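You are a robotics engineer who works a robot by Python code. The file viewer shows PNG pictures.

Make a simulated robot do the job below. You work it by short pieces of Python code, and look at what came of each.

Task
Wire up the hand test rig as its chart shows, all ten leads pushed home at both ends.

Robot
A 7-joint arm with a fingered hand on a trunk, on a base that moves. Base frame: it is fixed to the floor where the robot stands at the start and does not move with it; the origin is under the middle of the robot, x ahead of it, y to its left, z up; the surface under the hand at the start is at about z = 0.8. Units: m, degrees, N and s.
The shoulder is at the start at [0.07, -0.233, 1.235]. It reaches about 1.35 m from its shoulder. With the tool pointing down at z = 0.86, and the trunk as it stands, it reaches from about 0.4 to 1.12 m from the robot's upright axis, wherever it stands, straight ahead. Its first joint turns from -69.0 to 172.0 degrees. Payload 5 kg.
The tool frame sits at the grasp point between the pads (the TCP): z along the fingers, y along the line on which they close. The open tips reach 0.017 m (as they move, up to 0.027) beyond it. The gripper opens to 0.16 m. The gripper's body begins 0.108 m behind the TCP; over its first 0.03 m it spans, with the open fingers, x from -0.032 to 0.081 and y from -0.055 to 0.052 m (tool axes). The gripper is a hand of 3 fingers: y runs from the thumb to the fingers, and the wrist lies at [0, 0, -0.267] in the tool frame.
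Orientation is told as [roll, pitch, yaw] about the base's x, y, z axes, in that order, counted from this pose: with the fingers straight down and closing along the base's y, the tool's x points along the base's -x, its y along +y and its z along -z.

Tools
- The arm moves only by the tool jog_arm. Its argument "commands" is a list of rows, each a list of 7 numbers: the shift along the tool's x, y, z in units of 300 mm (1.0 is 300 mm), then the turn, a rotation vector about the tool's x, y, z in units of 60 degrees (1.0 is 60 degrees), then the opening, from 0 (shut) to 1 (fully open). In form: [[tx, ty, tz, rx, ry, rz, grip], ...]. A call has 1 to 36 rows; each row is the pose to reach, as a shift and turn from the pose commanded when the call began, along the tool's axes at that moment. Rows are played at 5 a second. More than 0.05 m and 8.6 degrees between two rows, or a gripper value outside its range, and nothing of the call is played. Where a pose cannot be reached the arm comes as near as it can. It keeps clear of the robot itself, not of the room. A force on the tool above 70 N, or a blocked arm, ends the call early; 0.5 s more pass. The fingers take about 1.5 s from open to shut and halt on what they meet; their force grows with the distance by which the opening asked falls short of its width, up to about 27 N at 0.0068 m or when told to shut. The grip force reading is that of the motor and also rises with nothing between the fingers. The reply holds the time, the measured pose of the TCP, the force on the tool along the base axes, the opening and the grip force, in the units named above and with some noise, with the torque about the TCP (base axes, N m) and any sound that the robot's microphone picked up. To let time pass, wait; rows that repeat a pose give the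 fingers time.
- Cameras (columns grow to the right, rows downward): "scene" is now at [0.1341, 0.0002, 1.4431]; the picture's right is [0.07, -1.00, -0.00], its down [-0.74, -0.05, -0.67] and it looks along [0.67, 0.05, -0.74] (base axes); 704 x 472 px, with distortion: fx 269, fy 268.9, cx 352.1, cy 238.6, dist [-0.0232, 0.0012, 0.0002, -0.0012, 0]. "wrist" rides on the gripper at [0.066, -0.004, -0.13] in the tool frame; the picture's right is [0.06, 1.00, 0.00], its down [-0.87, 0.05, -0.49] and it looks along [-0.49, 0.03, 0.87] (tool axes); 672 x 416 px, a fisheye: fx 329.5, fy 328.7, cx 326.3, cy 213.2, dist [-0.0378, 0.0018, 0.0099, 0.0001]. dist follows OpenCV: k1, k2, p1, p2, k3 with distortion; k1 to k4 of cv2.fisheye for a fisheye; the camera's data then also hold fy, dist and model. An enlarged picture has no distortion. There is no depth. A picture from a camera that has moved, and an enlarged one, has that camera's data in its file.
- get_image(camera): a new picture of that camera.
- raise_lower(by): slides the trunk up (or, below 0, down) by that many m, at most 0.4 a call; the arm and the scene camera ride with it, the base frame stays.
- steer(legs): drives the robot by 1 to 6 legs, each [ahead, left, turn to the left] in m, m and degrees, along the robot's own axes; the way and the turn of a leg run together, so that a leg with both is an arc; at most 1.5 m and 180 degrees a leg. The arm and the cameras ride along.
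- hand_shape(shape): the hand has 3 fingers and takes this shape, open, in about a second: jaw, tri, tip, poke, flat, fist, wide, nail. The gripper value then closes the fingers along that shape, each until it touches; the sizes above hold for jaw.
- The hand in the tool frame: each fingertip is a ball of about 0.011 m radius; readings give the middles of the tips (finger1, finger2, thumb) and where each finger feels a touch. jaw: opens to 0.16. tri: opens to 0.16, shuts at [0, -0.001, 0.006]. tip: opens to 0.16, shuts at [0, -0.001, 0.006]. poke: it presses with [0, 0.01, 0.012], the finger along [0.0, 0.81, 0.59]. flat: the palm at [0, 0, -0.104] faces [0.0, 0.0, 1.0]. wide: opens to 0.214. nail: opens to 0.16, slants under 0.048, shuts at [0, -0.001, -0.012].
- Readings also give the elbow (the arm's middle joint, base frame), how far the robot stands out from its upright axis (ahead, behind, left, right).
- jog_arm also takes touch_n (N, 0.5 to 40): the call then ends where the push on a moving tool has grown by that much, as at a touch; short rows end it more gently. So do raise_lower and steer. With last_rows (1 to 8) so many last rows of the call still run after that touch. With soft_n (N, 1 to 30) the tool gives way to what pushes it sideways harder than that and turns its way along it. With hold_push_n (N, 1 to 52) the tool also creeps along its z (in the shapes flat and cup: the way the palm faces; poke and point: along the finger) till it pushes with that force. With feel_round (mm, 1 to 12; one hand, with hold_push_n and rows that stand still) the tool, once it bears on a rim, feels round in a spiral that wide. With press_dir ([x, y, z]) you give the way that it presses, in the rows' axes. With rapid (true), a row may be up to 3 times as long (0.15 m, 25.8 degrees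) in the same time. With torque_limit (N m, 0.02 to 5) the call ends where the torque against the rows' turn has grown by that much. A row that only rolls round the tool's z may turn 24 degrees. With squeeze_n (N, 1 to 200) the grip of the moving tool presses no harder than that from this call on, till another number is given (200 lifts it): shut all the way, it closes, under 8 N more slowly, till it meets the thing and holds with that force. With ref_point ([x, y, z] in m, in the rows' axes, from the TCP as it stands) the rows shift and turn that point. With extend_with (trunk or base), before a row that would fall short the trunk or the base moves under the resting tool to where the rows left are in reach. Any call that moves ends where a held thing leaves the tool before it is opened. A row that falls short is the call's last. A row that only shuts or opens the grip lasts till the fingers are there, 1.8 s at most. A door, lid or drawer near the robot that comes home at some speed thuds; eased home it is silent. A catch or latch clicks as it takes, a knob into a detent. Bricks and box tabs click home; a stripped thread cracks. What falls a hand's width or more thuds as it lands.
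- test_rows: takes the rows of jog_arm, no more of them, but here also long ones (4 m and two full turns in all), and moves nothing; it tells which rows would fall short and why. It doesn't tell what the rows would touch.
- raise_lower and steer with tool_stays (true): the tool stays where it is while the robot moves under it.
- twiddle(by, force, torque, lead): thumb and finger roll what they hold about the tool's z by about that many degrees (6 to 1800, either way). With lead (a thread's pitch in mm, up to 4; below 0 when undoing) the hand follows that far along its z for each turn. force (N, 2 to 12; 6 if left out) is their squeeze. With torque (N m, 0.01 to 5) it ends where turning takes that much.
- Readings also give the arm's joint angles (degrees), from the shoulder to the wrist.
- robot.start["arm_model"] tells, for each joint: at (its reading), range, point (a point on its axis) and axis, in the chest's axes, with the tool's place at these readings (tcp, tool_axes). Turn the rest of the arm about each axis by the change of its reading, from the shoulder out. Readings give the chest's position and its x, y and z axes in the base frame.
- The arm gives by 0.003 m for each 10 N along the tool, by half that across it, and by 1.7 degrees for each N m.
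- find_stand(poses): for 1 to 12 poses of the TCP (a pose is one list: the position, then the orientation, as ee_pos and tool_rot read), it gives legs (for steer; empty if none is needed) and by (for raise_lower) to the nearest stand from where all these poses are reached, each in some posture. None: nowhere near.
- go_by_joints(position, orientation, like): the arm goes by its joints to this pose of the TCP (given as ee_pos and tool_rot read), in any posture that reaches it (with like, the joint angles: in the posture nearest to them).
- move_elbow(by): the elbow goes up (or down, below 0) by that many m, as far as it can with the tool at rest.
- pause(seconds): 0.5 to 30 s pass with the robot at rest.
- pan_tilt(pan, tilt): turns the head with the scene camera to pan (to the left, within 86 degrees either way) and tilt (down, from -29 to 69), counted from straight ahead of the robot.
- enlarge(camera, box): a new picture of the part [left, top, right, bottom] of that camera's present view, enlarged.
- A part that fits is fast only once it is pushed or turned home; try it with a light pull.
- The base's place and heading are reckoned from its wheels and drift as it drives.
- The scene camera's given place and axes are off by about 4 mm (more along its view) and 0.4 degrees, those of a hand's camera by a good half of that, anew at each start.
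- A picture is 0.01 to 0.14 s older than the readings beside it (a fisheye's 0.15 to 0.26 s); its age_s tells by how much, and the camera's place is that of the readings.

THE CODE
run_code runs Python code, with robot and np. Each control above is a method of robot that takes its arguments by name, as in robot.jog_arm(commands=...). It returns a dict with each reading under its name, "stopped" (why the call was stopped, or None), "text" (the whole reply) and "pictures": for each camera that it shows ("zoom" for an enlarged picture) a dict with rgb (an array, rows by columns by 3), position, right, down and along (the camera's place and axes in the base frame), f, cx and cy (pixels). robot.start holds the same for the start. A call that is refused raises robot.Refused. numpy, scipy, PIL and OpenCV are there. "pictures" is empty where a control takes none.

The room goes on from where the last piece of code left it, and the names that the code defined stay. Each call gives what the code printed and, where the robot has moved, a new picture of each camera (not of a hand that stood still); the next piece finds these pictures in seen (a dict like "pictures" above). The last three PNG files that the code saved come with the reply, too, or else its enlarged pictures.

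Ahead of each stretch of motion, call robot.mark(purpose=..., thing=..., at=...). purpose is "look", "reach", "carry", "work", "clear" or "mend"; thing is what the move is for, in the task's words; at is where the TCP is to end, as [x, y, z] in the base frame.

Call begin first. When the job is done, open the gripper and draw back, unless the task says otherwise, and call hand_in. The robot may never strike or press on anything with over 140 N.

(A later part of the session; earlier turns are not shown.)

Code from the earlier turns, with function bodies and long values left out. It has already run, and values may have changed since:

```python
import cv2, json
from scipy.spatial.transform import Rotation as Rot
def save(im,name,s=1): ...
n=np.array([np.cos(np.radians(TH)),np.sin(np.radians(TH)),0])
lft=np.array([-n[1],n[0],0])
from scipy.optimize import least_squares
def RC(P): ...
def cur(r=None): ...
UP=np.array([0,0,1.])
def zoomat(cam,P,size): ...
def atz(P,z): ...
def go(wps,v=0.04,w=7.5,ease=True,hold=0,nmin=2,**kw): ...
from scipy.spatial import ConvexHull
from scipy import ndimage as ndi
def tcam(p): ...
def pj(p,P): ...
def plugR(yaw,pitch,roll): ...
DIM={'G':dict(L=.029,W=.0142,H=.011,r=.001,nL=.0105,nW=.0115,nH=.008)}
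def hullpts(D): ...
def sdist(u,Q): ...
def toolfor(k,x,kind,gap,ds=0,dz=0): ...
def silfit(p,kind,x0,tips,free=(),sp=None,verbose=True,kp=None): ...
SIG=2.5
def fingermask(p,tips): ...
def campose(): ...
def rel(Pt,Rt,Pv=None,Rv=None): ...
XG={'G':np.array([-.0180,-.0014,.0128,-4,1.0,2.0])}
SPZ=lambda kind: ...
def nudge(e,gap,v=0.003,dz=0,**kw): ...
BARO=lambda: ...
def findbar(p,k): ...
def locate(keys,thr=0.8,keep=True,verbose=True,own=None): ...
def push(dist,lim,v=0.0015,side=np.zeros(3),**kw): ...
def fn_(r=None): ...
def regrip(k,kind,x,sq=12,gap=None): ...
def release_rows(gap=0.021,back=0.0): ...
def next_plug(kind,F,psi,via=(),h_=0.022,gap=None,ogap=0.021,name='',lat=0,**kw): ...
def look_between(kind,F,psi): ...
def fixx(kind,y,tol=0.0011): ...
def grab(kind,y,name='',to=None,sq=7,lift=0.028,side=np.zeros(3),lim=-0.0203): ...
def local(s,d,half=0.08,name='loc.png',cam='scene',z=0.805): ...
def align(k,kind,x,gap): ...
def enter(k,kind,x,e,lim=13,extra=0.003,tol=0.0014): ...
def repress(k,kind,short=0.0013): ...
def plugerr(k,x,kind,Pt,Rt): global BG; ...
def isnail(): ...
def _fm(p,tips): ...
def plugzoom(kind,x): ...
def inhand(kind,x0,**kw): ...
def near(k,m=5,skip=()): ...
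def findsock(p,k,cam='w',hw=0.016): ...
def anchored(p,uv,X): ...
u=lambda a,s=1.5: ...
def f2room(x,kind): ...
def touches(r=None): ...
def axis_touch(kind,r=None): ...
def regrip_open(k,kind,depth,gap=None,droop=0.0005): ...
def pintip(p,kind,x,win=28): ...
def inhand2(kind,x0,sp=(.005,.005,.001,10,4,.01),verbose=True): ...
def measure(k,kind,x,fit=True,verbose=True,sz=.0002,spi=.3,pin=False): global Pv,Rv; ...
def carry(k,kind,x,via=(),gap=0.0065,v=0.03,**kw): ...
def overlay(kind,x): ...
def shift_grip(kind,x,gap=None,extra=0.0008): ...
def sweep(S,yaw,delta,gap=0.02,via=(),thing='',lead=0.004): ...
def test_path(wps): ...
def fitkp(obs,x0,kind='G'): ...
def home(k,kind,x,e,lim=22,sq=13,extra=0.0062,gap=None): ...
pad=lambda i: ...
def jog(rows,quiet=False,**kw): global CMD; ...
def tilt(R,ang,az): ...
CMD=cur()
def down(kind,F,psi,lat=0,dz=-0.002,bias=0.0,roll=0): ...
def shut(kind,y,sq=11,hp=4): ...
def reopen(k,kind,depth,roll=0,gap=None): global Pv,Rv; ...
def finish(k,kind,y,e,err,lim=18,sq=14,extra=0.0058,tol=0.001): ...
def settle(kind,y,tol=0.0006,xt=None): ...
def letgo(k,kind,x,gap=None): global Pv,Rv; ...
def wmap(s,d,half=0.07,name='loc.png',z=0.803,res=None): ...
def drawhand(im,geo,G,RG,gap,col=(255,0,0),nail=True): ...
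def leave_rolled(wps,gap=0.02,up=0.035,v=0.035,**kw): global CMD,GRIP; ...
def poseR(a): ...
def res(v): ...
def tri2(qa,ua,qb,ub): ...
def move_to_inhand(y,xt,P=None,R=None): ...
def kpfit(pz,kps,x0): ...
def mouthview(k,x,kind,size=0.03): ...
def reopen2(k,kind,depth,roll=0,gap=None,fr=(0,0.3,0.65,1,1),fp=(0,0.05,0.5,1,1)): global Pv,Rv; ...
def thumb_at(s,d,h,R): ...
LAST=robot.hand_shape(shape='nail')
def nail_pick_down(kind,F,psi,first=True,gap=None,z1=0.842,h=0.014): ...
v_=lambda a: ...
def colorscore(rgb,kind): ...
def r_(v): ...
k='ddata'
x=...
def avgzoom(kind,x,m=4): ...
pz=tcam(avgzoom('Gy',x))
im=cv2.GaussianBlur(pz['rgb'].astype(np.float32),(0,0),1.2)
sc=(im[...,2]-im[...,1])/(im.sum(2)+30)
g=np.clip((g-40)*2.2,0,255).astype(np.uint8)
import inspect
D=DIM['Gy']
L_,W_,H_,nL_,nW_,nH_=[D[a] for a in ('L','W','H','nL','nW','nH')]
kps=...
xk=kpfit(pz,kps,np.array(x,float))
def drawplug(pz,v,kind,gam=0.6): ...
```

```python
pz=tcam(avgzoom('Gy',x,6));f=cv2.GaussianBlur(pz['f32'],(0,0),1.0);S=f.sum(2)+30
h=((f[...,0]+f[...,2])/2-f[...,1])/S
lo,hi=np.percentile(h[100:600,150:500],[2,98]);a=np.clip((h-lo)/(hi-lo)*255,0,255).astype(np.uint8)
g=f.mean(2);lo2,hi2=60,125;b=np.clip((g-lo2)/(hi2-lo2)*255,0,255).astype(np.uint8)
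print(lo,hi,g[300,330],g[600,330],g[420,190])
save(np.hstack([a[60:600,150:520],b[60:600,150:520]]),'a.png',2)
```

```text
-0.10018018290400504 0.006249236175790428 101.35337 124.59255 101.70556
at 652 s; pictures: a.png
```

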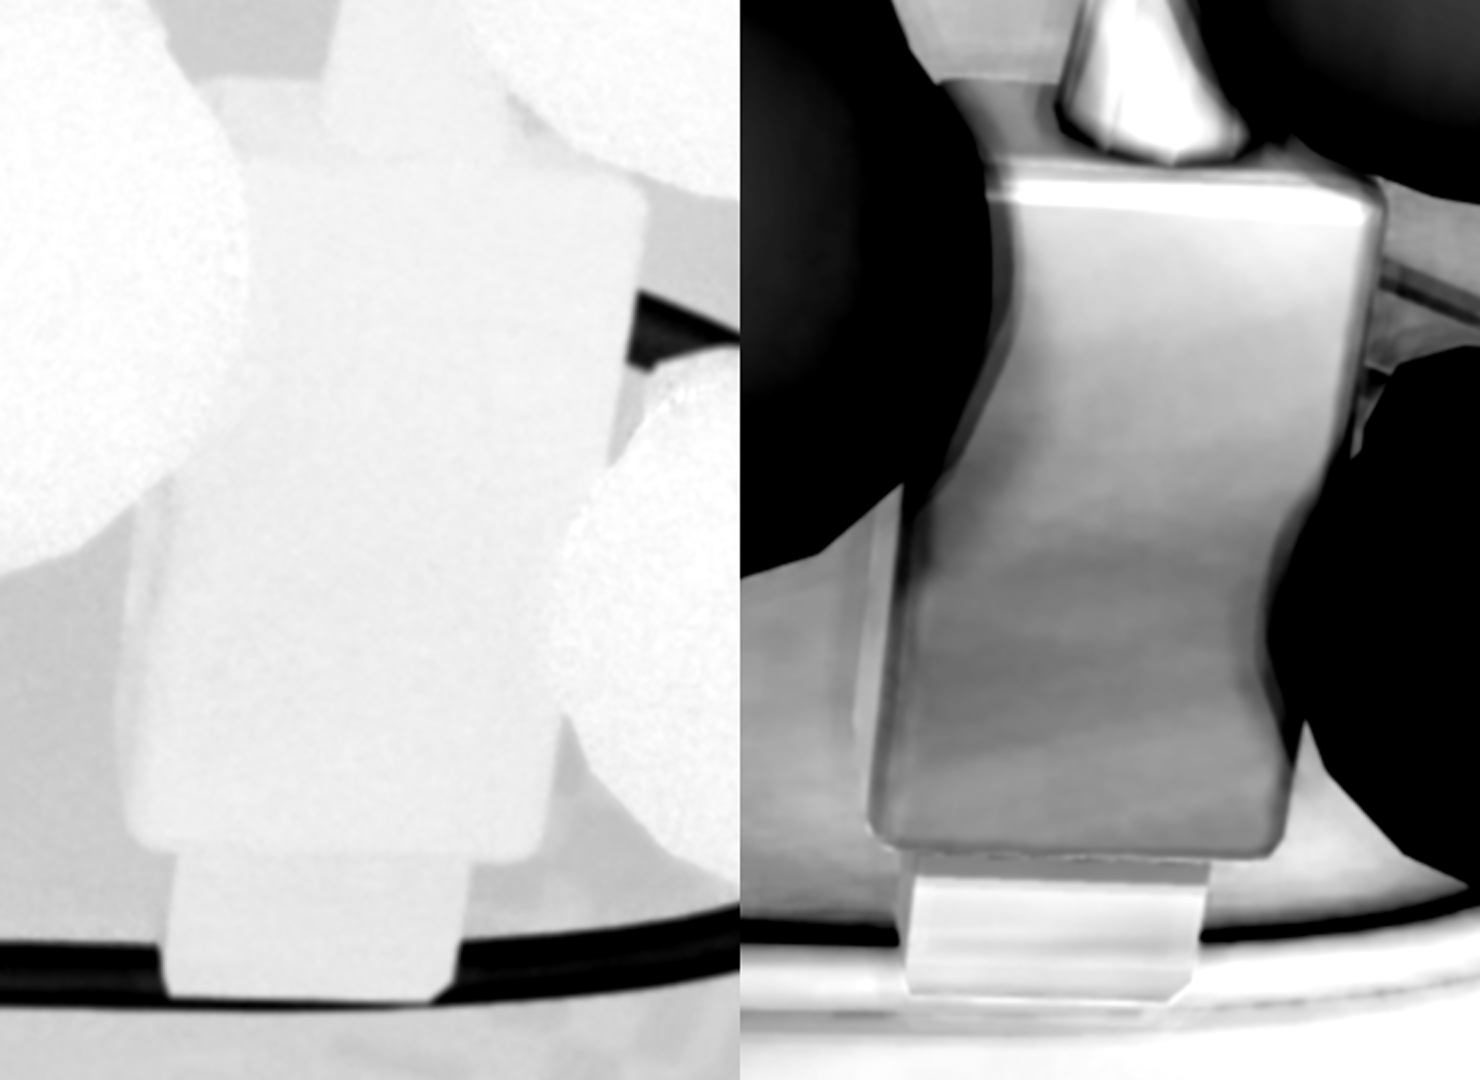

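```python
def nosepts(D,ch=0.0008):
    w,h=D['nW']/2,D['nH']/2
    return np.array([[x_,i*(w-c),j*(h-c)] for x_,c in((0,0),(D['nL']-ch,0),(D['nL'],ch)) for i in(1,-1) for j in(1,-1)])
def edgefit(pz,kind,x0,sp=(.005,.005,.001,10,4,6),free=(),verbose=True,nose=True,zc=None,lum=0.012):
    D=dict(DIM[kind]);x0=np.array(x0,float);free=list(free);y=np.r_[x0,[D[k_] for k_ in free]];sp=np.array(sp)
    f=cv2.GaussianBlur(pz.get('f32',pz['rgb']).astype(np.float32),(0,0),1.2);S=f.sum(2)+30
    F=np.dstack([((f[...,0]+f[...,2])/2-f[...,1])/S,(f[...,0]-f[...,2])/S*0.3,np.log(S)*lum]);fm=fingermask(pz,LAST['fingertips'])
    Sm=lambda im,q: ndi.map_coordinates(im.astype(np.float32),[q[...,1],q[...,0]],order=1,mode='nearest')
    def model(y):
        Dy=dict(D,**dict(zip(free,y[6:])));Rp=plugR(*y[3:6]);X=y[:3]+hullpts(Dy)@Rp.T
        return pj(pz,X),Dy['r']*pz['f']/((X-pz['position'])@pz['along']).mean(),pj(pz,y[:3]+nosepts(Dy)@Rp.T),Dy,Rp
    def samples(u,rp):
        hv=u[ConvexHull(u).vertices];c=hv.mean(0);P=[];N=[]
        for A,B in zip(hv,np.roll(hv,-1,0)):
            l=np.linalg.norm(B-A)
            if l<8: continue
            t=(B-A)/l;nn=np.array([t[1],-t[0]]);nn*=np.sign(nn@(A-c))
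            for s_ in np.arange(2,l-1,3): P.append(A+t*s_+nn*rp);N.append(nn)
        return np.array(P),np.array(N)
    for rg,fs in((20,8),(12,4),(7,2),(5,1.5),(5,1)):
        u,rp,un,Dy,Rp=model(y);an=np.linspace(0,2*np.pi,16)
        tail=pj(pz,y[:3]+np.array([[x_,r_*np.cos(a),r_*np.sin(a)] for x_,r_ in((-Dy['L'],.0042),(-Dy['L']-.03,.009)) for a in an])@Rp.T)
        Qs=[]
        for which,(uu,r_) in enumerate(((u,rp),(un,0))):
            P,N=samples(uu,r_);ok=(sdist(un,P)>6)&(sdist(tail,P)>2) if which==0 else (sdist(u,P)-rp>6)&nose
            ts=np.arange(-rg,rg+.01,.25);q=P[:,None]+ts[None,:,None]*N[:,None]
            pr=np.stack([Sm(F[...,c],q) for c in range(3)],-1);g=np.linalg.norm(np.gradient(ndi.gaussian_filter1d(pr,3,axis=1),axis=1),axis=2)
            j=g.argmax(1);Q=P+ts[j][:,None]*N
            ok&=(j>2)&(j<len(ts)-3)&(Sm(fm,Q+5*N)<.5)&(Sm(fm,Q-3*N)<.5)&(Sm(fm,Q+9*N)<.5)&(g.max(1)>0.0003);Qs.append(Q[ok])
        e0=np.r_[sdist(u,Qs[0])-rp,sdist(un,Qs[1]) if len(Qs[1]) else []];wt=1/np.sqrt(1+(e0/fs)**2)
        def ff(y):
            u,rp,un,Dy,Rp=model(y);pr_=(y[:6]-x0)/sp
            if zc is not None: pr_[2]=((y[:3]-Rp[:,0]*0.02)[2]-zc)/sp[2]
            return np.concatenate([wt*np.r_[sdist(u,Qs[0])-rp,sdist(un,Qs[1]) if len(Qs[1]) else []]/SIG,pr_,(y[6:]-[D[k_] for k_ in free])/0.002])
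        sc_=np.r_[.001,.001,.001,1,1,1,[.001]*len(free)];s=least_squares(lambda z:ff(z*sc_+y),np.zeros(len(y)),jac='3-point');y=y+s.x*sc_
    u,rp,un,Dy,Rp=model(y);e0=np.r_[sdist(u,Qs[0])-rp,sdist(un,Qs[1]) if len(Qs[1]) else []];sd=np.sqrt(np.diag(np.linalg.pinv(s.jac.T@s.jac)))
    if verbose: print('edge fit F mm',(y[:3]*1000).round(2),'ypr',y[3:6].round(1),'sd',sd.round(2),'n',len(Qs[0]),len(Qs[1]),'med px %.2f'%np.median(abs(e0)),{k_:round(v*1000,2) for k_,v in zip(free,y[6:].tolist())})
    im=np.ascontiguousarray(np.clip((pz['rgb']/255.)**.7*255,0,255).astype(np.uint8))
    for Q in Qs:
        for q in Q: cv2.circle(im,tuple(np.round(q*16).astype(int)),14,(255,255,0),-1,cv2.LINE_AA,4)
    for uu,r_ in((u,rp),(un,0)):
        P,N=samples(uu,r_)
        for q in P: cv2.circle(im,tuple(np.round(q*16).astype(int)),6,(255,0,0),-1,cv2.LINE_AA,4)
    return y,im
print(SIG)
y1,im1=edgefit(pz,'Gy',xk,sp=(.005,.005,.005,10,6,8))
y2,im2=edgefit(pz,'Gy',xk,sp=(.005,.005,.0003,10,6,8),zc=-0.0058,free=('W','L','H','nW','nL'))
save(np.hstack([im1,im2]),'a.png')
```

```text
2.5
edge fit F mm [-28.    -2.58  -7.47] ypr [ -5.1 -14.2 -11. ] sd [0.26 0.03 0.35 0.22 0.97 1.25] n 86 83 med px 0.87 {}
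edge fit F mm [-27.55  -2.43  -6.9 ] ypr [-3.2 -3.2 -8.9] sd [0.59 0.04 0.91 0.3  2.5  0.92 0.15 0.6  0.49 0.16 0.49] n 89 89 med px 0.32 {'W': 16.82, 'L': 30.23, 'H': 9.14, 'nW': 11.51, 'nL': 9.26}
at 652 s; pictures: a.png
```

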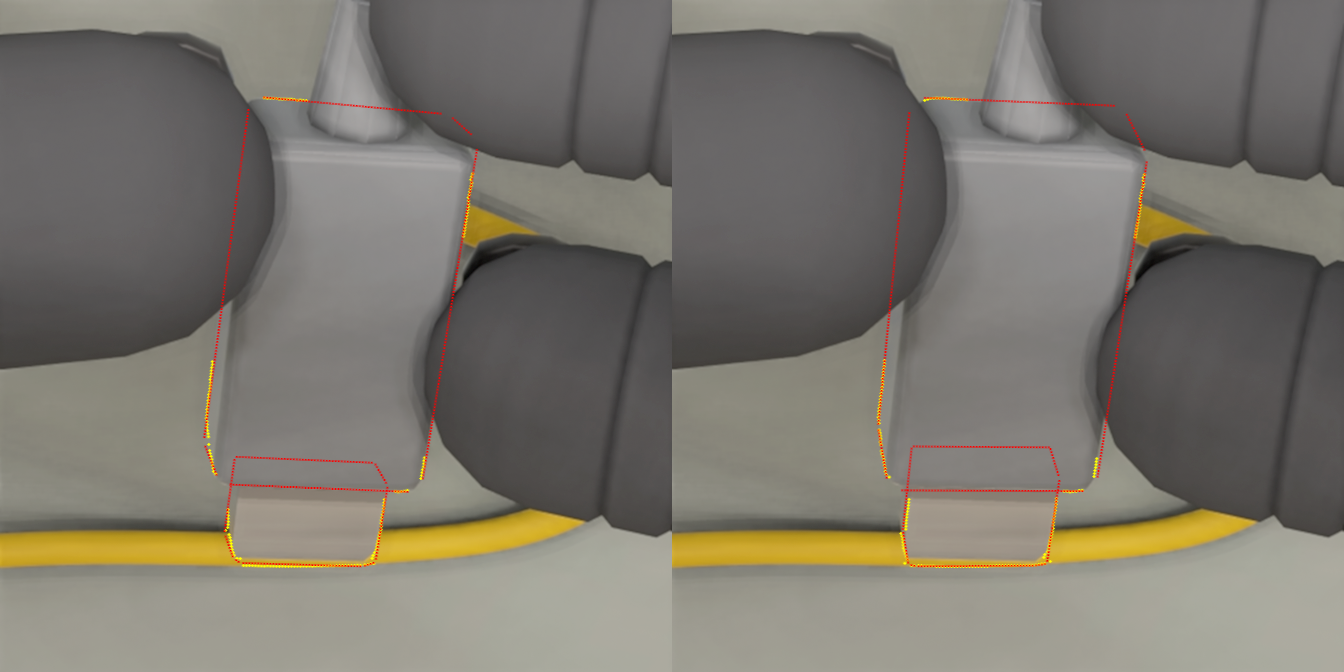

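```python
for pit in (0,-3,-6,-9,-12):
    y3,im3=edgefit(pz,'Gy',np.r_[y2[:4],pit,y2[5]],sp=(.005,.005,.0003,10,.01,8),zc=-0.0058,free=('W','H','nW','nL','nH'))
    R=plugR(*y3[3:6]);print('   rear flat edge',pj(pz,y3[:3]+R@[-.0297+.001,0.002,y3[7]/2]).round(1),'rear 45',pj(pz,y3[:3]+R@[-.0297+.0003,0.002,y3[7]/2-.0003]).round(1),'boot centre',pj(pz,y3[:3]+R@[-.0297,0,0]).round(1))
g=pz['f32'].mean(2);print([(v,int(g[v,375:385].mean())) for v in range(134,176,2)])
Pv,Rv=campose();ps=zoomat('scene',Pv+Rv@[-.012,0,-.007],0.12);save(np.hstack([cv2.resize(ps['rgb'],(672,672)),cv2.resize(pz['rgb'][60:260,260:460],(672,672),interpolation=cv2.INTER_CUBIC)]),'a.png')
```

```text
edge fit F mm [-27.38  -2.38  -5.9 ] ypr [-2.5 -0.  -6.8] sd [0.19 0.05 0.3  0.21 0.01 0.61 0.12 0.27 0.14 0.43 0.99] n 86 91 med px 0.46 {'W': 16.97, 'H': 10.73, 'nW': 11.78, 'nL': 10.92, 'nH': 3.76}
   rear flat edge [386.5 176.7] rear 45 [387.1 166.1] boot centre [351.6 128.8]
edge fit F mm [-27.17  -2.37  -6.93] ypr [-2.8 -3.  -7.8] sd [0.19 0.04 0.29 0.18 0.01 0.64 0.11 0.29 0.14 0.31 0.77] n 89 90 med px 0.43 {'W': 16.92, 'H': 9.91, 'nW': 11.65, 'nL': 10.06, 'nH': 3.34}
   rear flat edge [389.4 165.8] rear 45 [389.9 155.2] boot centre [353.7 123.7]
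edge fit F mm [-26.95  -2.37  -7.91] ypr [-3.1 -6.  -9.4] sd [0.18 0.04 0.29 0.18 0.01 0.76 0.11 0.3  0.13 0.23 0.64] n 87 89 med px 0.33 {'W': 16.82, 'H': 9.19, 'nW': 11.54, 'nL': 9.24, 'nH': 3.1}
   rear flat edge [392.7 156.5] rear 45 [393.1 146. ] boot centre [356.  119.3]
edge fit F mm [-26.7   -2.38  -8.88] ypr [ -3.5  -9.  -11. ] sd [0.18 0.04 0.29 0.18 0.01 0.89 0.12 0.33 0.14 0.19 0.56] n 88 87 med px 0.38 {'W': 16.8, 'H': 8.4, 'nW': 11.44, 'nL': 8.53, 'nH': 2.94}
   rear flat edge [395.5 148.1] rear 45 [395.8 137.7] boot centre [358.2 115.5]
edge fit F mm [-26.42  -2.39  -9.84] ypr [ -3.9 -12.  -12.8] sd [0.18 0.03 0.29 0.18 0.01 1.09 0.13 0.38 0.14 0.15 0.47] n 87 86 med px 0.40 {'W': 16.84, 'H': 7.59, 'nW': 11.37, 'nL': 7.9, 'nH': 2.76}
   rear flat edge [397.9 141. ] rear 45 [398.1 130.6] boot centre [360.4 112.4]
[(134, 109), (136, 97), (138, 86), (140, 76), (142, 71), (144, 89), (146, 104), (148, 107), (150, 109), (152, 123), (154, 131), (156, 135), (158, 130), (160, 130), (162, 138), (164, 134), (166, 127), (168, 123), (170, 122), (172, 121), (174, 121)]
at 652 s; pictures: a.png
```

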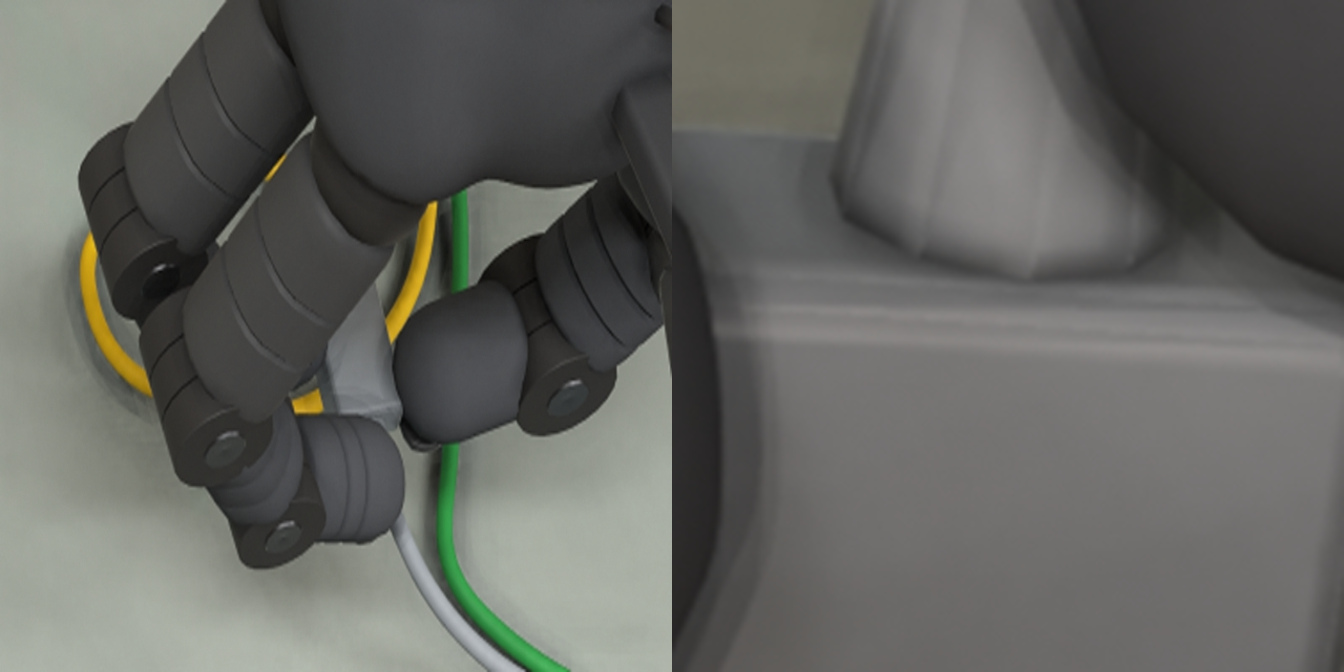

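```python
DIM['Gy'].update(H=.0093,nL=.0094,nW=.0116,nH=.0042);XG['Gy'][2]=-.0061
x,im=edgefit(pz,'Gy',np.r_[y2[:4],-5,y2[5]],sp=(.005,.005,.0003,10,1,8),zc=-0.0060)
_inhand0=inhand
def inhand(kind,x0,**kw):
    if kind!='Gy': return _inhand0(kind,x0,**kw)
    sp=np.array(kw.get('sp',[.005,.005,.0005,10,1,6]),float);sp[5]=max(sp[5],2)
    return edgefit(tcam(avgzoom(kind,np.array(x0,float),3)),kind,x0,sp=sp,verbose=kw.get('verbose',True))
Pt,Rt=toolfor(k,x,'Gy',0.0065);print(RC(Pt),np.degrees(Rot.from_matrix(Rt@cur()[1].T).as_rotvec()))
robot.mark(purpose='carry',thing='grey plug to the data socket of the driver',at=list(Pt))
Pc,Rc=rel(Pt,Rt);mid=(atz(Pc-n*0.06,0.849),Rc,None)
x,e,im=carry(k,'Gy',x,via=[mid],v=0.04)
save(np.hstack([cv2.resize(im,(672,672)),cv2.resize(mouthview(k,x,'Gy',0.04),(1344,672))]),'a.png')
```

```text
edge fit F mm [-26.99  -2.44  -7.41] ypr [-3.3 -4.2 -8.4] sd [0.14 0.03 0.18 0.12 0.3  0.56] n 89 92 med px 0.32 {}
[0.3936 0.0435 0.8336] [ 6.1447  7.1023 -9.1906]
t 654.6 rig [0.3938 0.0467 0.8356] rpy [8.6, 3.9, 21.3] F(s,-d,z) [-1.2 -1.  -0.5] T [-0.04, 0.05, -0.02] gap 0.0083 gf 7.0 q [94, 40, -114, 97, -64, 8, 53] stop None
    fingertips: [[0.0159, 0.0089, -0.0118], [-0.0142, 0.0153, -0.0113], [-0.0006, -0.019, -0.0142]]
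    touch: [[0.011, 0.0025, -0.0057], [-0.0154, 0.0074, -0.0115], [-0.0022, -0.0096, -0.0094]]
    joints allow a turn about the tool's z of: [120.0, -230.0]
    meas-cmd mm (s,d,z) [1.  1.7 1.3] rot [ 0.14 -0.01  0.28]
  seen ddata bar:ddata power bar:power rpalm bar:rpalm palm | shift [ 1.  -0.9 -0.2] res 1.2
edge fit F mm [-26.88  -2.51  -7.4 ] ypr [-3.5 -4.  -9. ] sd [0.12 0.03 0.17 0.13 0.28 0.74] n 79 40 med px 0.29 {}
nose tip off socket (s,gap,z) mm [3.13 8.38 2.06] plug ypr [ 0.   0.4 -0.9] | body gap if level with socket 16.40
at 655 s; pictures: scene, wrist
```

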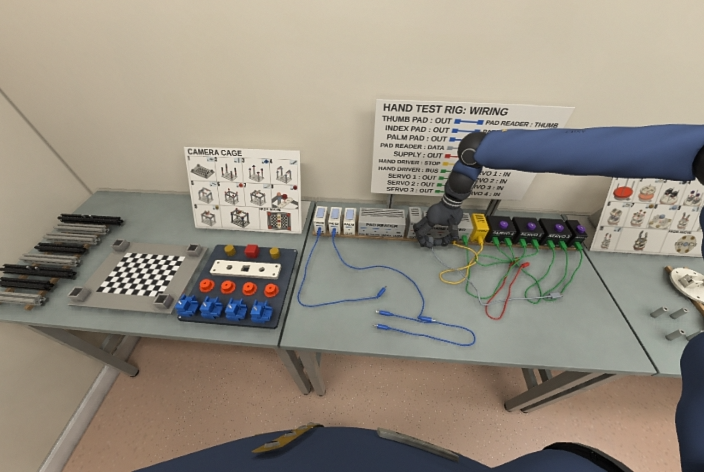

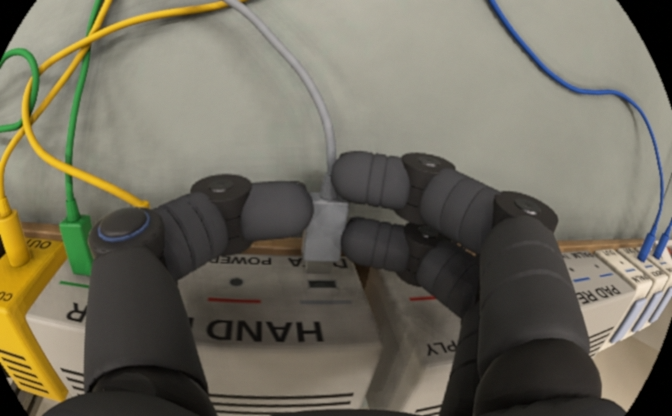

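```python
mv=mouthview(k,x,'Gy',0.04);print(mv.shape);save(mv,'b.png');save(im,'c.png')
```

```text
(672, 1344, 3)
at 655 s; pictures: b.png, c.png
```

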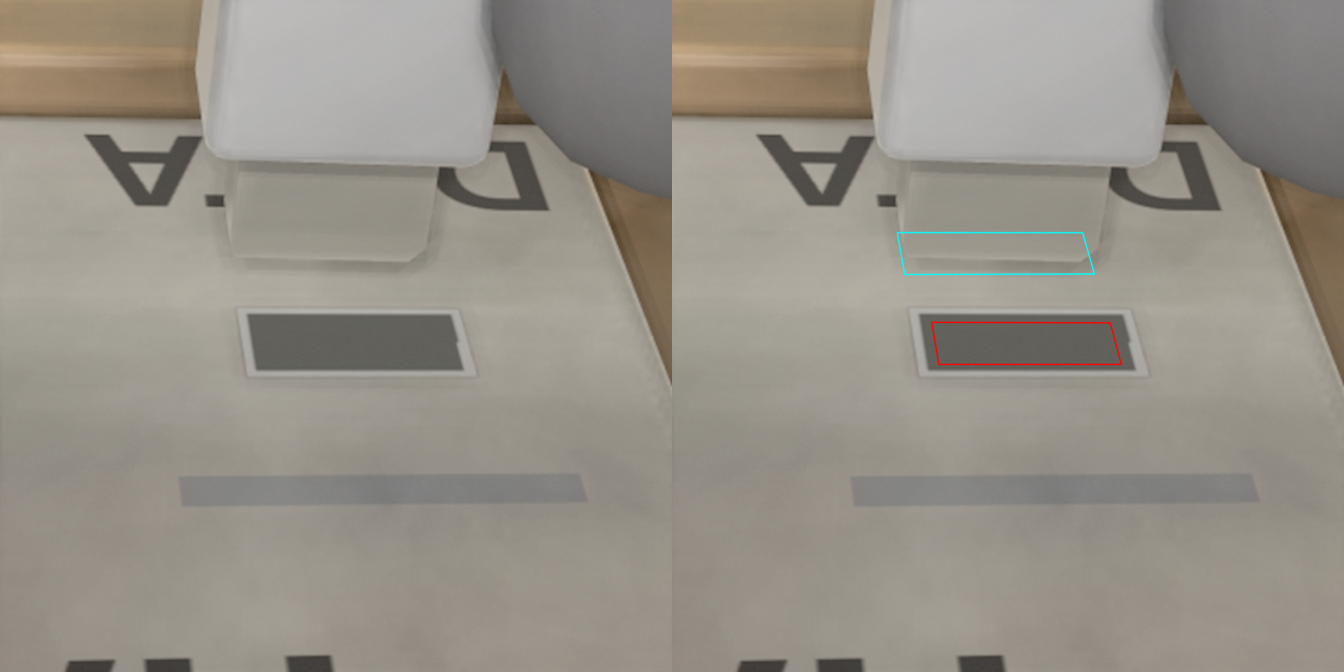

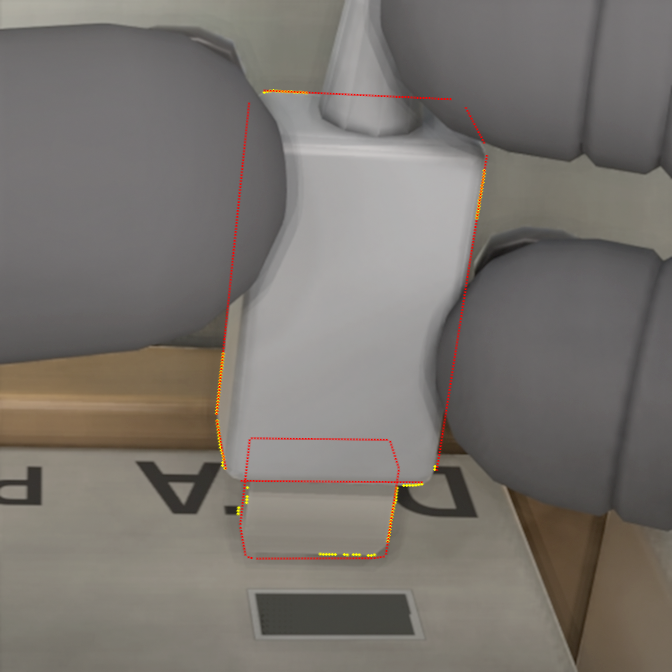

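```python
robot.mark(purpose='work',thing='grey plug into the data socket of the driver',at=list(CMD[0]+n*0.014))
Pc,Rc,ang=align(k,'Gy',x,0.002);print(ang)
go([(Pc,Rc,None)],v=0.005,ease=False,hold=1,touch_n=4)
x,e,im=measure(k,'Gy',x);save(mouthview(k,x,'Gy',0.035),'b.png')
```

```text
0.9579089237764203
t 655.5 rig [0.3905 0.0408 0.8327] rpy [8.6, 3.9, 21.3] F(s,-d,z) [-0.5  0.6  0.4] T [-0.01, 0.01, 0.01] gap 0.0083 gf 7.3 q [94, 40, -114, 96, -64, 9, 53] stop None
    fingertips: [[0.0159, 0.0089, -0.0118], [-0.0142, 0.0153, -0.0113], [-0.0006, -0.019, -0.0142]]
    touch: [[0.0115, 0.0015, -0.0054], [-0.0147, 0.007, -0.0111], [-0.0017, -0.0083, -0.0091]]
    joints allow a turn about the tool's z of: [120.0, -230.0]
    meas-cmd mm (s,d,z) [0.8 2.2 0.5] rot [ 0.14 -0.01  0.28]
  seen ddata bar:ddata power bar:power rpalm bar:rpalm palm | shift [2.1 0.1 1.2] res 1.5
edge fit F mm [-27.4   -2.55  -7.62] ypr [-3.5 -4.5 -8.7] sd [0.16 0.04 0.18 0.15 0.28 0.72] n 93 53 med px 0.91 {}
nose tip off socket (s,gap,z) mm [-0.57  2.78 -0.56] plug ypr [-0.2  0.1 -0.5] | body gap if level with socket 12.53
at 656 s; pictures: scene, wrist, b.png
```

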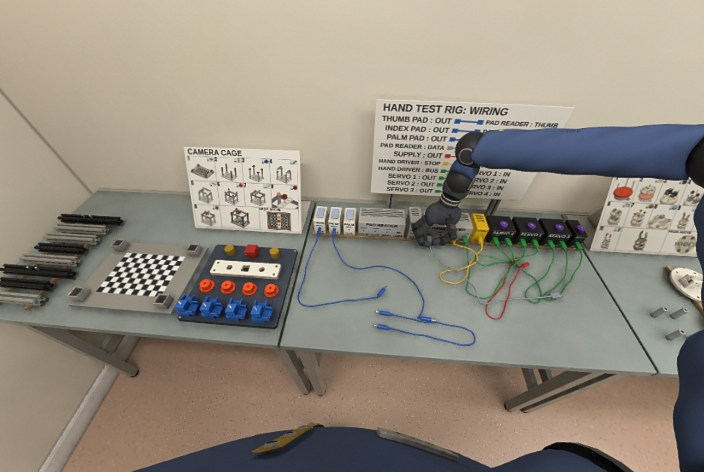

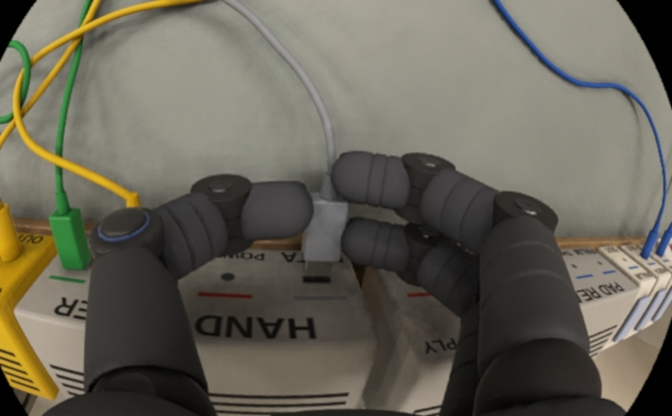

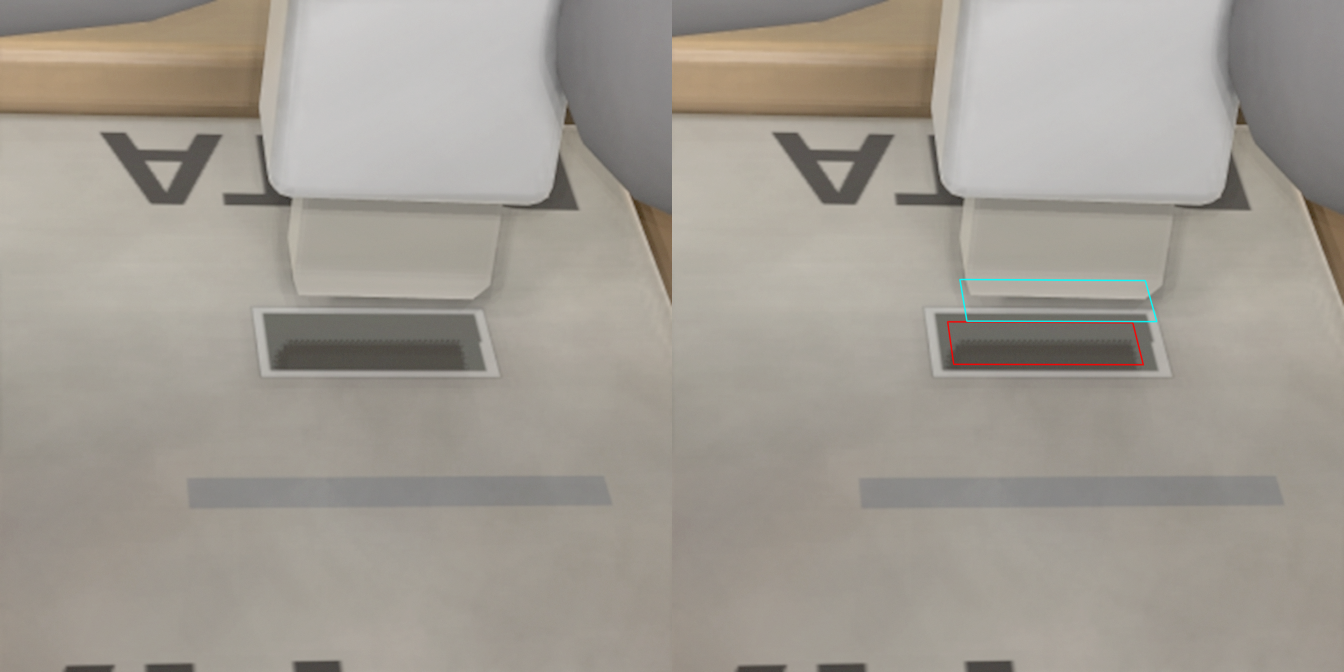

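```python
x=np.array([-.02695,-.00252,-.0074,-3.5,-4.1,-8.8]);e,ypr=plugerr(k,x,'Gy',Pv,Rv)
side=lft*e[0]*0.8-UP*e[2]*0.9
go([(CMD[0]+side+n*0.0015,CMD[1],None,0.002),(CMD[0]+side+n*(e[1]+0.0075),CMD[1],None,0.0018)],ease=False,touch_n=4,squeeze_n=8)
x2,e,im=measure(k,'Gy',x);save(np.hstack([mouthview(k,x2,'Gy',0.035)[:,:672],im]),'b.png')
```

```text
nose tip off socket (s,gap,z) mm [-0.62  3.25 -0.8 ] plug ypr [-0.1  0.5 -0.6] | body gap if level with socket 13.12
t 657.2 rig [0.3894 0.0368 0.833 ] rpy [8.4, 3.7, 21.3] F(s,-d,z) [-0.1 -1.   0.6] T [0.03, -0.08, 0.03] gap 0.0076 gf 7.8 q [94, 39, -114, 95, -64, 9, 52] stop stopped in row 6: the force on the tool changed by as much as was asked; the commanded pose now lies on the row's line, as far along as the tool got
    fingertips: [[0.0156, 0.01, -0.0122], [-0.0148, 0.0158, -0.0122], [-0.0004, -0.0182, -0.0132]]
    touch: [[0.0109, 0.0019, -0.0028], [-0.0155, 0.0064, -0.0109], [-0.0021, -0.0087, -0.009]]
    joints allow a turn about the tool's z of: [120.0, -230.0]
    stopped in row 6: the force on the tool changed by as much as was asked; the commanded pose now lies on the row's line, as far along as the tool got
    meas-cmd mm (s,d,z) [-0.8 -0.   0. ] rot [ 0.02 -0.26  0.3 ]
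  seen bar:ddata rpalm bar:rpalm palm | shift [ 2.8 -0.7 -0.6] res 1.5
edge fit F mm [-25.66  -2.37  -7.4 ] ypr [-3.9 -4.1 -7. ] sd [0.21 0.04 0.2  0.16 0.3  0.95] n 61 72 med px 0.57 {}
nose tip off socket (s,gap,z) mm [-0.17 -0.8   0.05] plug ypr [-0.5  0.4  1.2] | body gap if level with socket 8.53
at 657 s; pictures: scene, wrist, b.png
```

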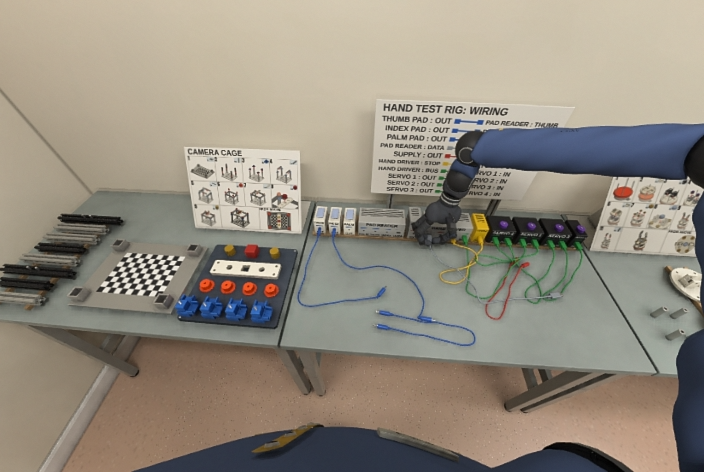

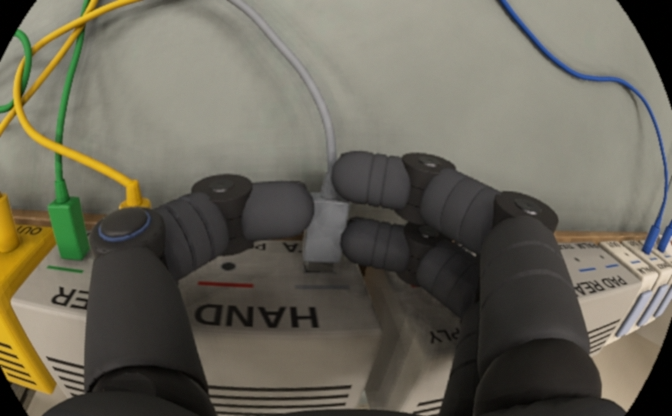

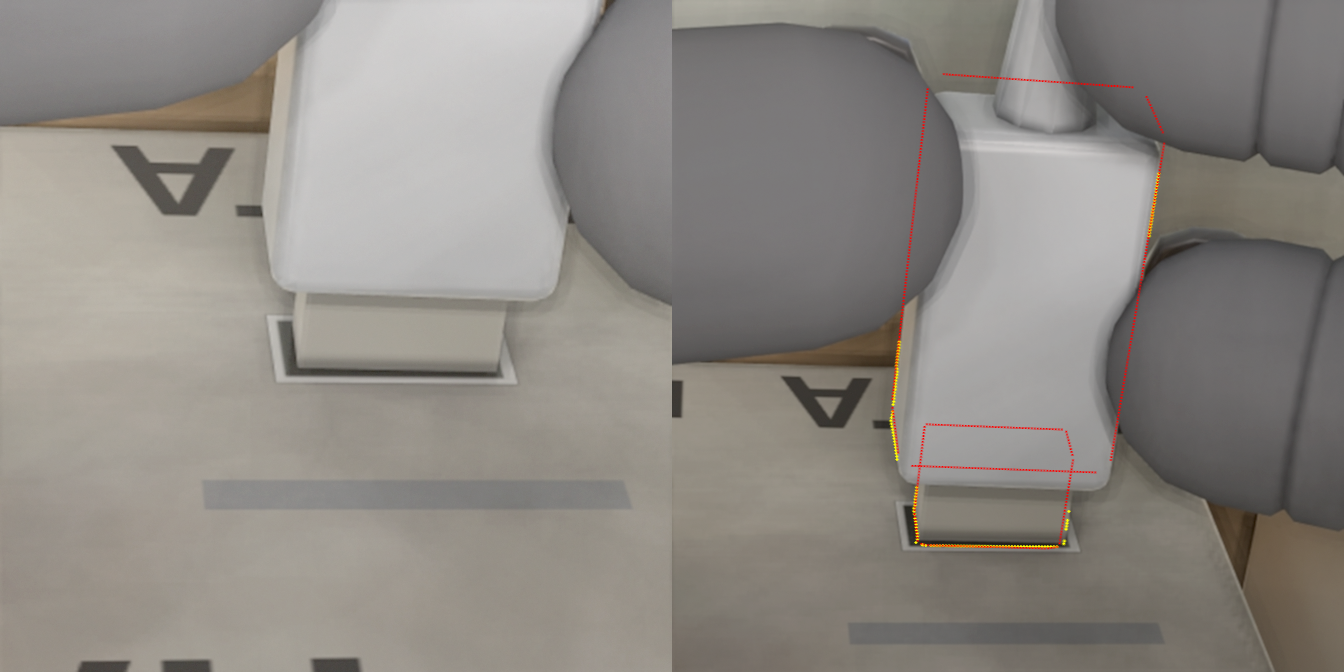

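```python
NOSE=False
def inhand(kind,x0,**kw):
    if kind!='Gy': return _inhand0(kind,x0,**kw)
    sp=np.array(kw.get('sp',[.005,.005,.0005,10,1,6]),float);sp[5]=max(sp[5],2)
    return edgefit(tcam(avgzoom(kind,np.array(x0,float),3)),kind,x0,sp=sp,verbose=kw.get('verbose',True),nose=NOSE)
x,e,im=measure(k,'Gy',x)
push(0.0085,6.5,v=0.0018,hold=1,side=lft*e[0]*0.5)
x2,e,im=measure(k,'Gy',x);save(np.hstack([mouthview(k,x2,'Gy',0.035)[:,:672],im]),'b.png')
```

```text
seen bar:ddata rpalm bar:rpalm palm | shift [ 2.8 -0.7 -0.6] res 1.5
edge fit F mm [-27.03  -2.35  -7.44] ypr [-3.7 -4.1 -7.1] sd [0.13 0.05 0.2  0.19 0.3  0.81] n 80 0 med px 0.20 {}
nose tip off socket (s,gap,z) mm [-0.3  -2.17  0.02] plug ypr [-0.3  0.3  1.1] | body gap if level with socket 7.19
t 658.9 rig [0.39   0.0324 0.8322] rpy [8.5, 3.9, 21.3] F(s,-d,z) [-0.1  0.  -0.6] T [-0.01, 0.0, -0.01] gap 0.0078 gf 7.8 q [94, 39, -114, 95, -64, 9, 52] stop stopped in row 6: the force on the tool changed by as much as was asked; the commanded pose now lies on the row's line, as far along as the tool got
    fingertips: [[0.0156, 0.01, -0.0122], [-0.015, 0.0153, -0.0108], [-0.0004, -0.0182, -0.0132]]
    touch: [[0.0142, 0.0015, -0.0044], [-0.0152, 0.0072, -0.012], [-0.0012, -0.0083, -0.0109]]
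    joints allow a turn about the tool's z of: [120.0, -230.0]
    stopped in row 6: the force on the tool changed by as much as was asked; the commanded pose now lies on the row's line, as far along as the tool got
    meas-cmd mm (s,d,z) [-0.2 -0.  -0.8] rot [ 0.04 -0.04  0.29]
  seen bar:ddata rpalm bar:rpalm palm | shift [ 2.5 -0.2  0.5] res 1.2
edge fit F mm [-25.31  -2.51  -7.44] ypr [-4.2 -4.1 -8.8] sd [0.23 0.06 0.2  0.27 0.3  1.13] n 58 0 med px 0.26 {}
nose tip off socket (s,gap,z) mm [-0.53 -4.59 -1.39] plug ypr [-0.8  0.4 -0.7] | body gap if level with socket 5.65
at 659 s; pictures: scene, wrist, b.png
```

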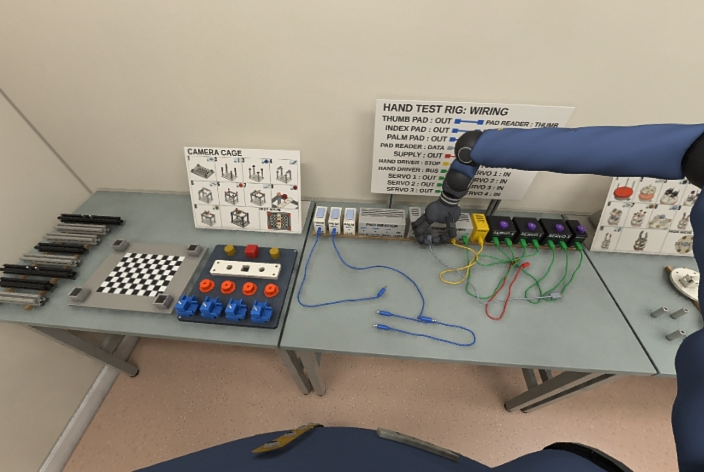

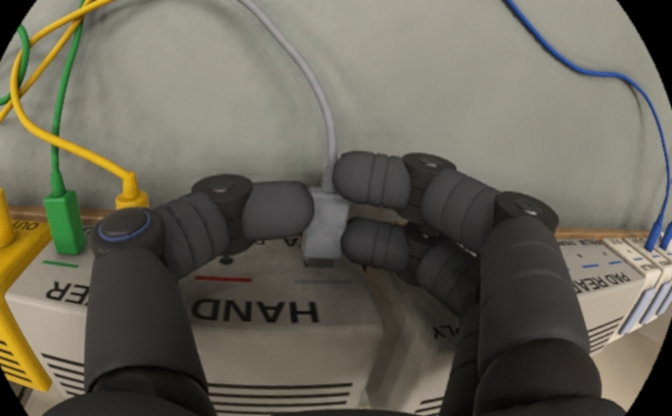

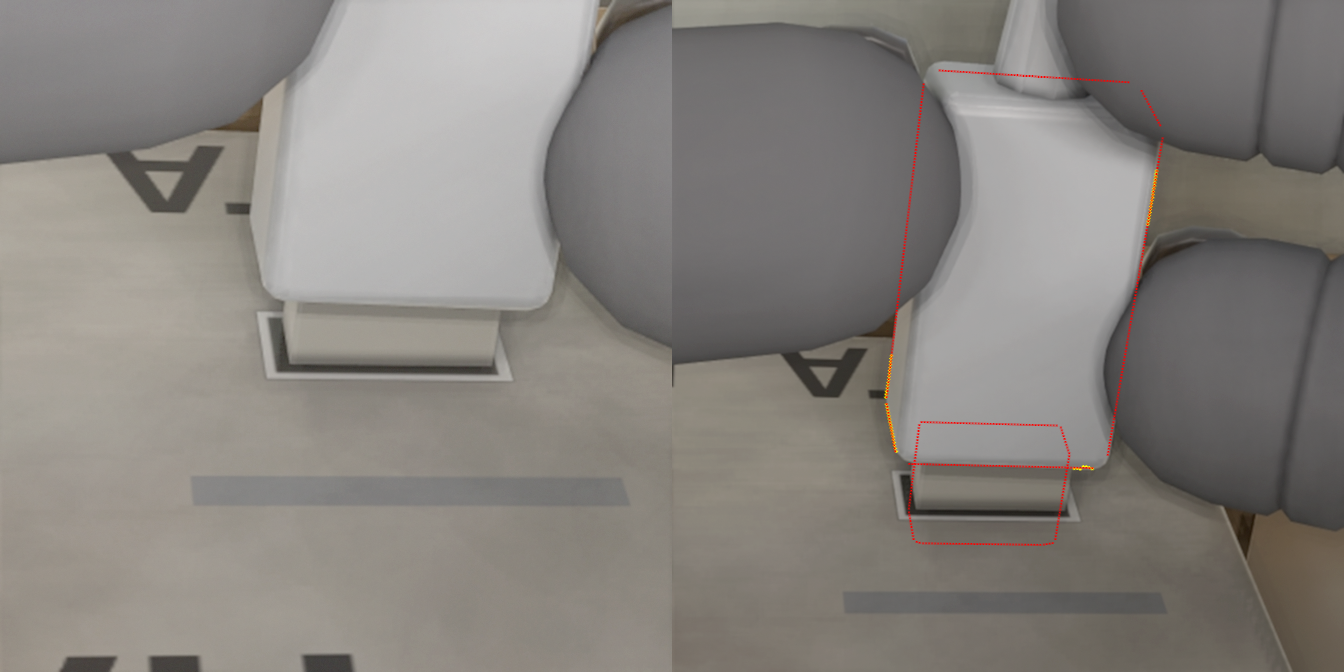

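```python
pz=tcam(avgzoom('Gy',x2,4))
xa=np.r_[x2[0]+.0003,x2[1],x2[2]-.0005,x2[3],-8,x2[5]]
y,im=edgefit(pz,'Gy',xa,sp=(.005,.005,.002,10,6,6),nose=False);plugerr(k,y,'Gy',Pv,Rv)
R=plugR(*y[3:6]);print('flat edge',pj(pz,y[:3]+R@[-.0287,-0.002,.00465]).round(1))
save(np.hstack([im,drawplug(pz,y,'Gy')[:,672:]]),'a.png')
```

```text
edge fit F mm [-24.49  -2.51  -8.89] ypr [-4.4 -9.3 -8.5] sd [0.86 0.15 1.21 0.99 2.84 1.32] n 69 0 med px 0.23 {}
nose tip off socket (s,gap,z) mm [-0.12 -3.85  0.92] plug ypr [-1.7 -4.7 -0.4] | body gap if level with socket 5.41
flat edge [355.2 135. ]
at 659 s; pictures: a.png
```

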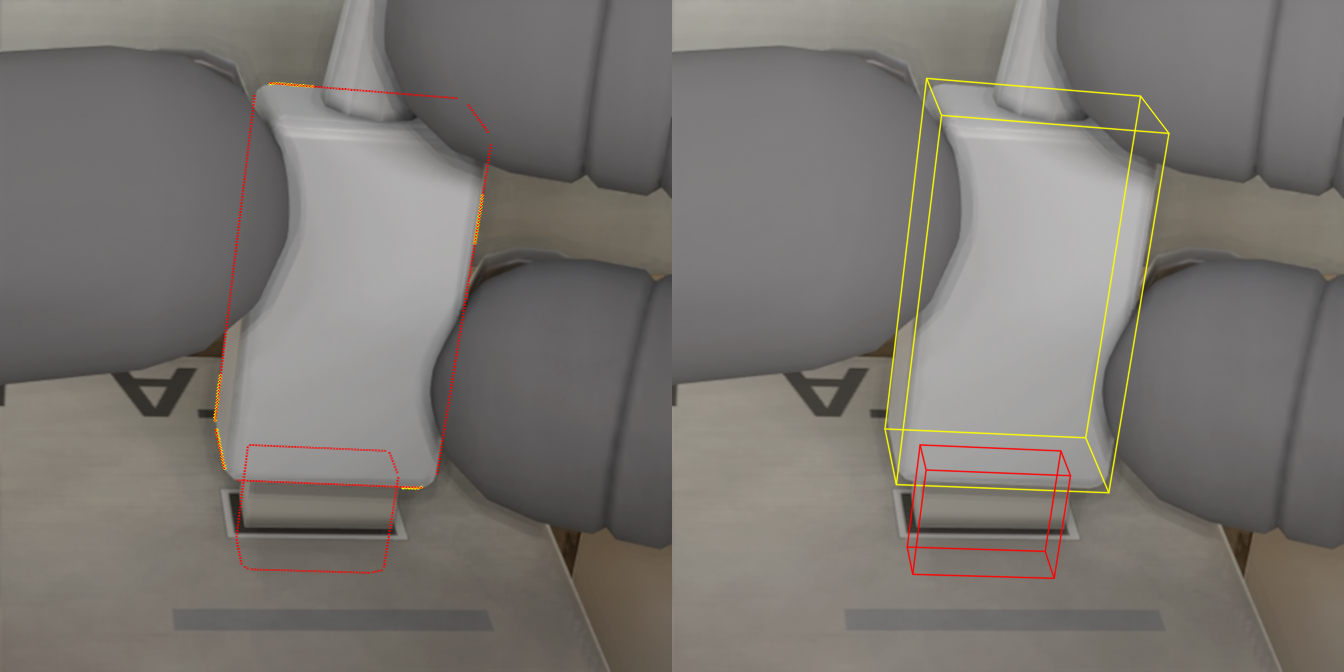

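```python
x=y.copy();P1=CMD[0]+UP*0.0024-lft*0.0006
go([(P1,CMD[1],None,0.003),(P1+n*0.0045,CMD[1],None,0.0018)],ease=False,touch_n=8,squeeze_n=11,hold=1)
Pv,Rv=locate([k]+near(k,4,skip=[k]),own=k)
pz=tcam(avgzoom('Gy',x,4));y,im=edgefit(pz,'Gy',x,sp=(.005,.005,.002,10,6,6),nose=False);e,ypr=plugerr(k,y,'Gy',Pv,Rv)
save(np.hstack([im,drawplug(pz,y,'Gy')[:,672:]]),'a.png')
```

```text
t 660.1 rig [0.3913 0.0316 0.8338] rpy [8.5, 4.0, 21.3] F(s,-d,z) [-0.3 -7.  -1. ] T [-0.02, -0.04, -0.01] gap 0.0072 gf 11.0 q [94, 39, -113, 94, -65, 9, 52] stop None
    fingertips: [[0.0156, 0.01, -0.0122], [-0.015, 0.0153, -0.0108], [-0.0004, -0.0182, -0.0132]]
    touch: [[0.0125, 0.003, -0.0044], [-0.0154, 0.0075, -0.0107], [-0.0015, -0.0088, -0.0089]]
    joints allow a turn about the tool's z of: [120.0, -230.0]
    meas-cmd mm (s,d,z) [ 0.4  3.7 -1.6] rot [0.01 0.05 0.29]
  seen rpalm bar:rpalm palm | shift [ 0.8 -0.6 -0.1] res 1.1
edge fit F mm [-23.39  -1.92  -8.13] ypr [-3.  -6.3 -9.2] sd [0.96 0.15 1.33 1.02 2.71 1.3 ] n 63 0 med px 0.24 {}
nose tip off socket (s,gap,z) mm [-1.57 -3.92  0.99] plug ypr [ 0.1 -1.7 -0.9] | body gap if level with socket 5.04
at 660 s; pictures: scene, wrist, a.png
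```

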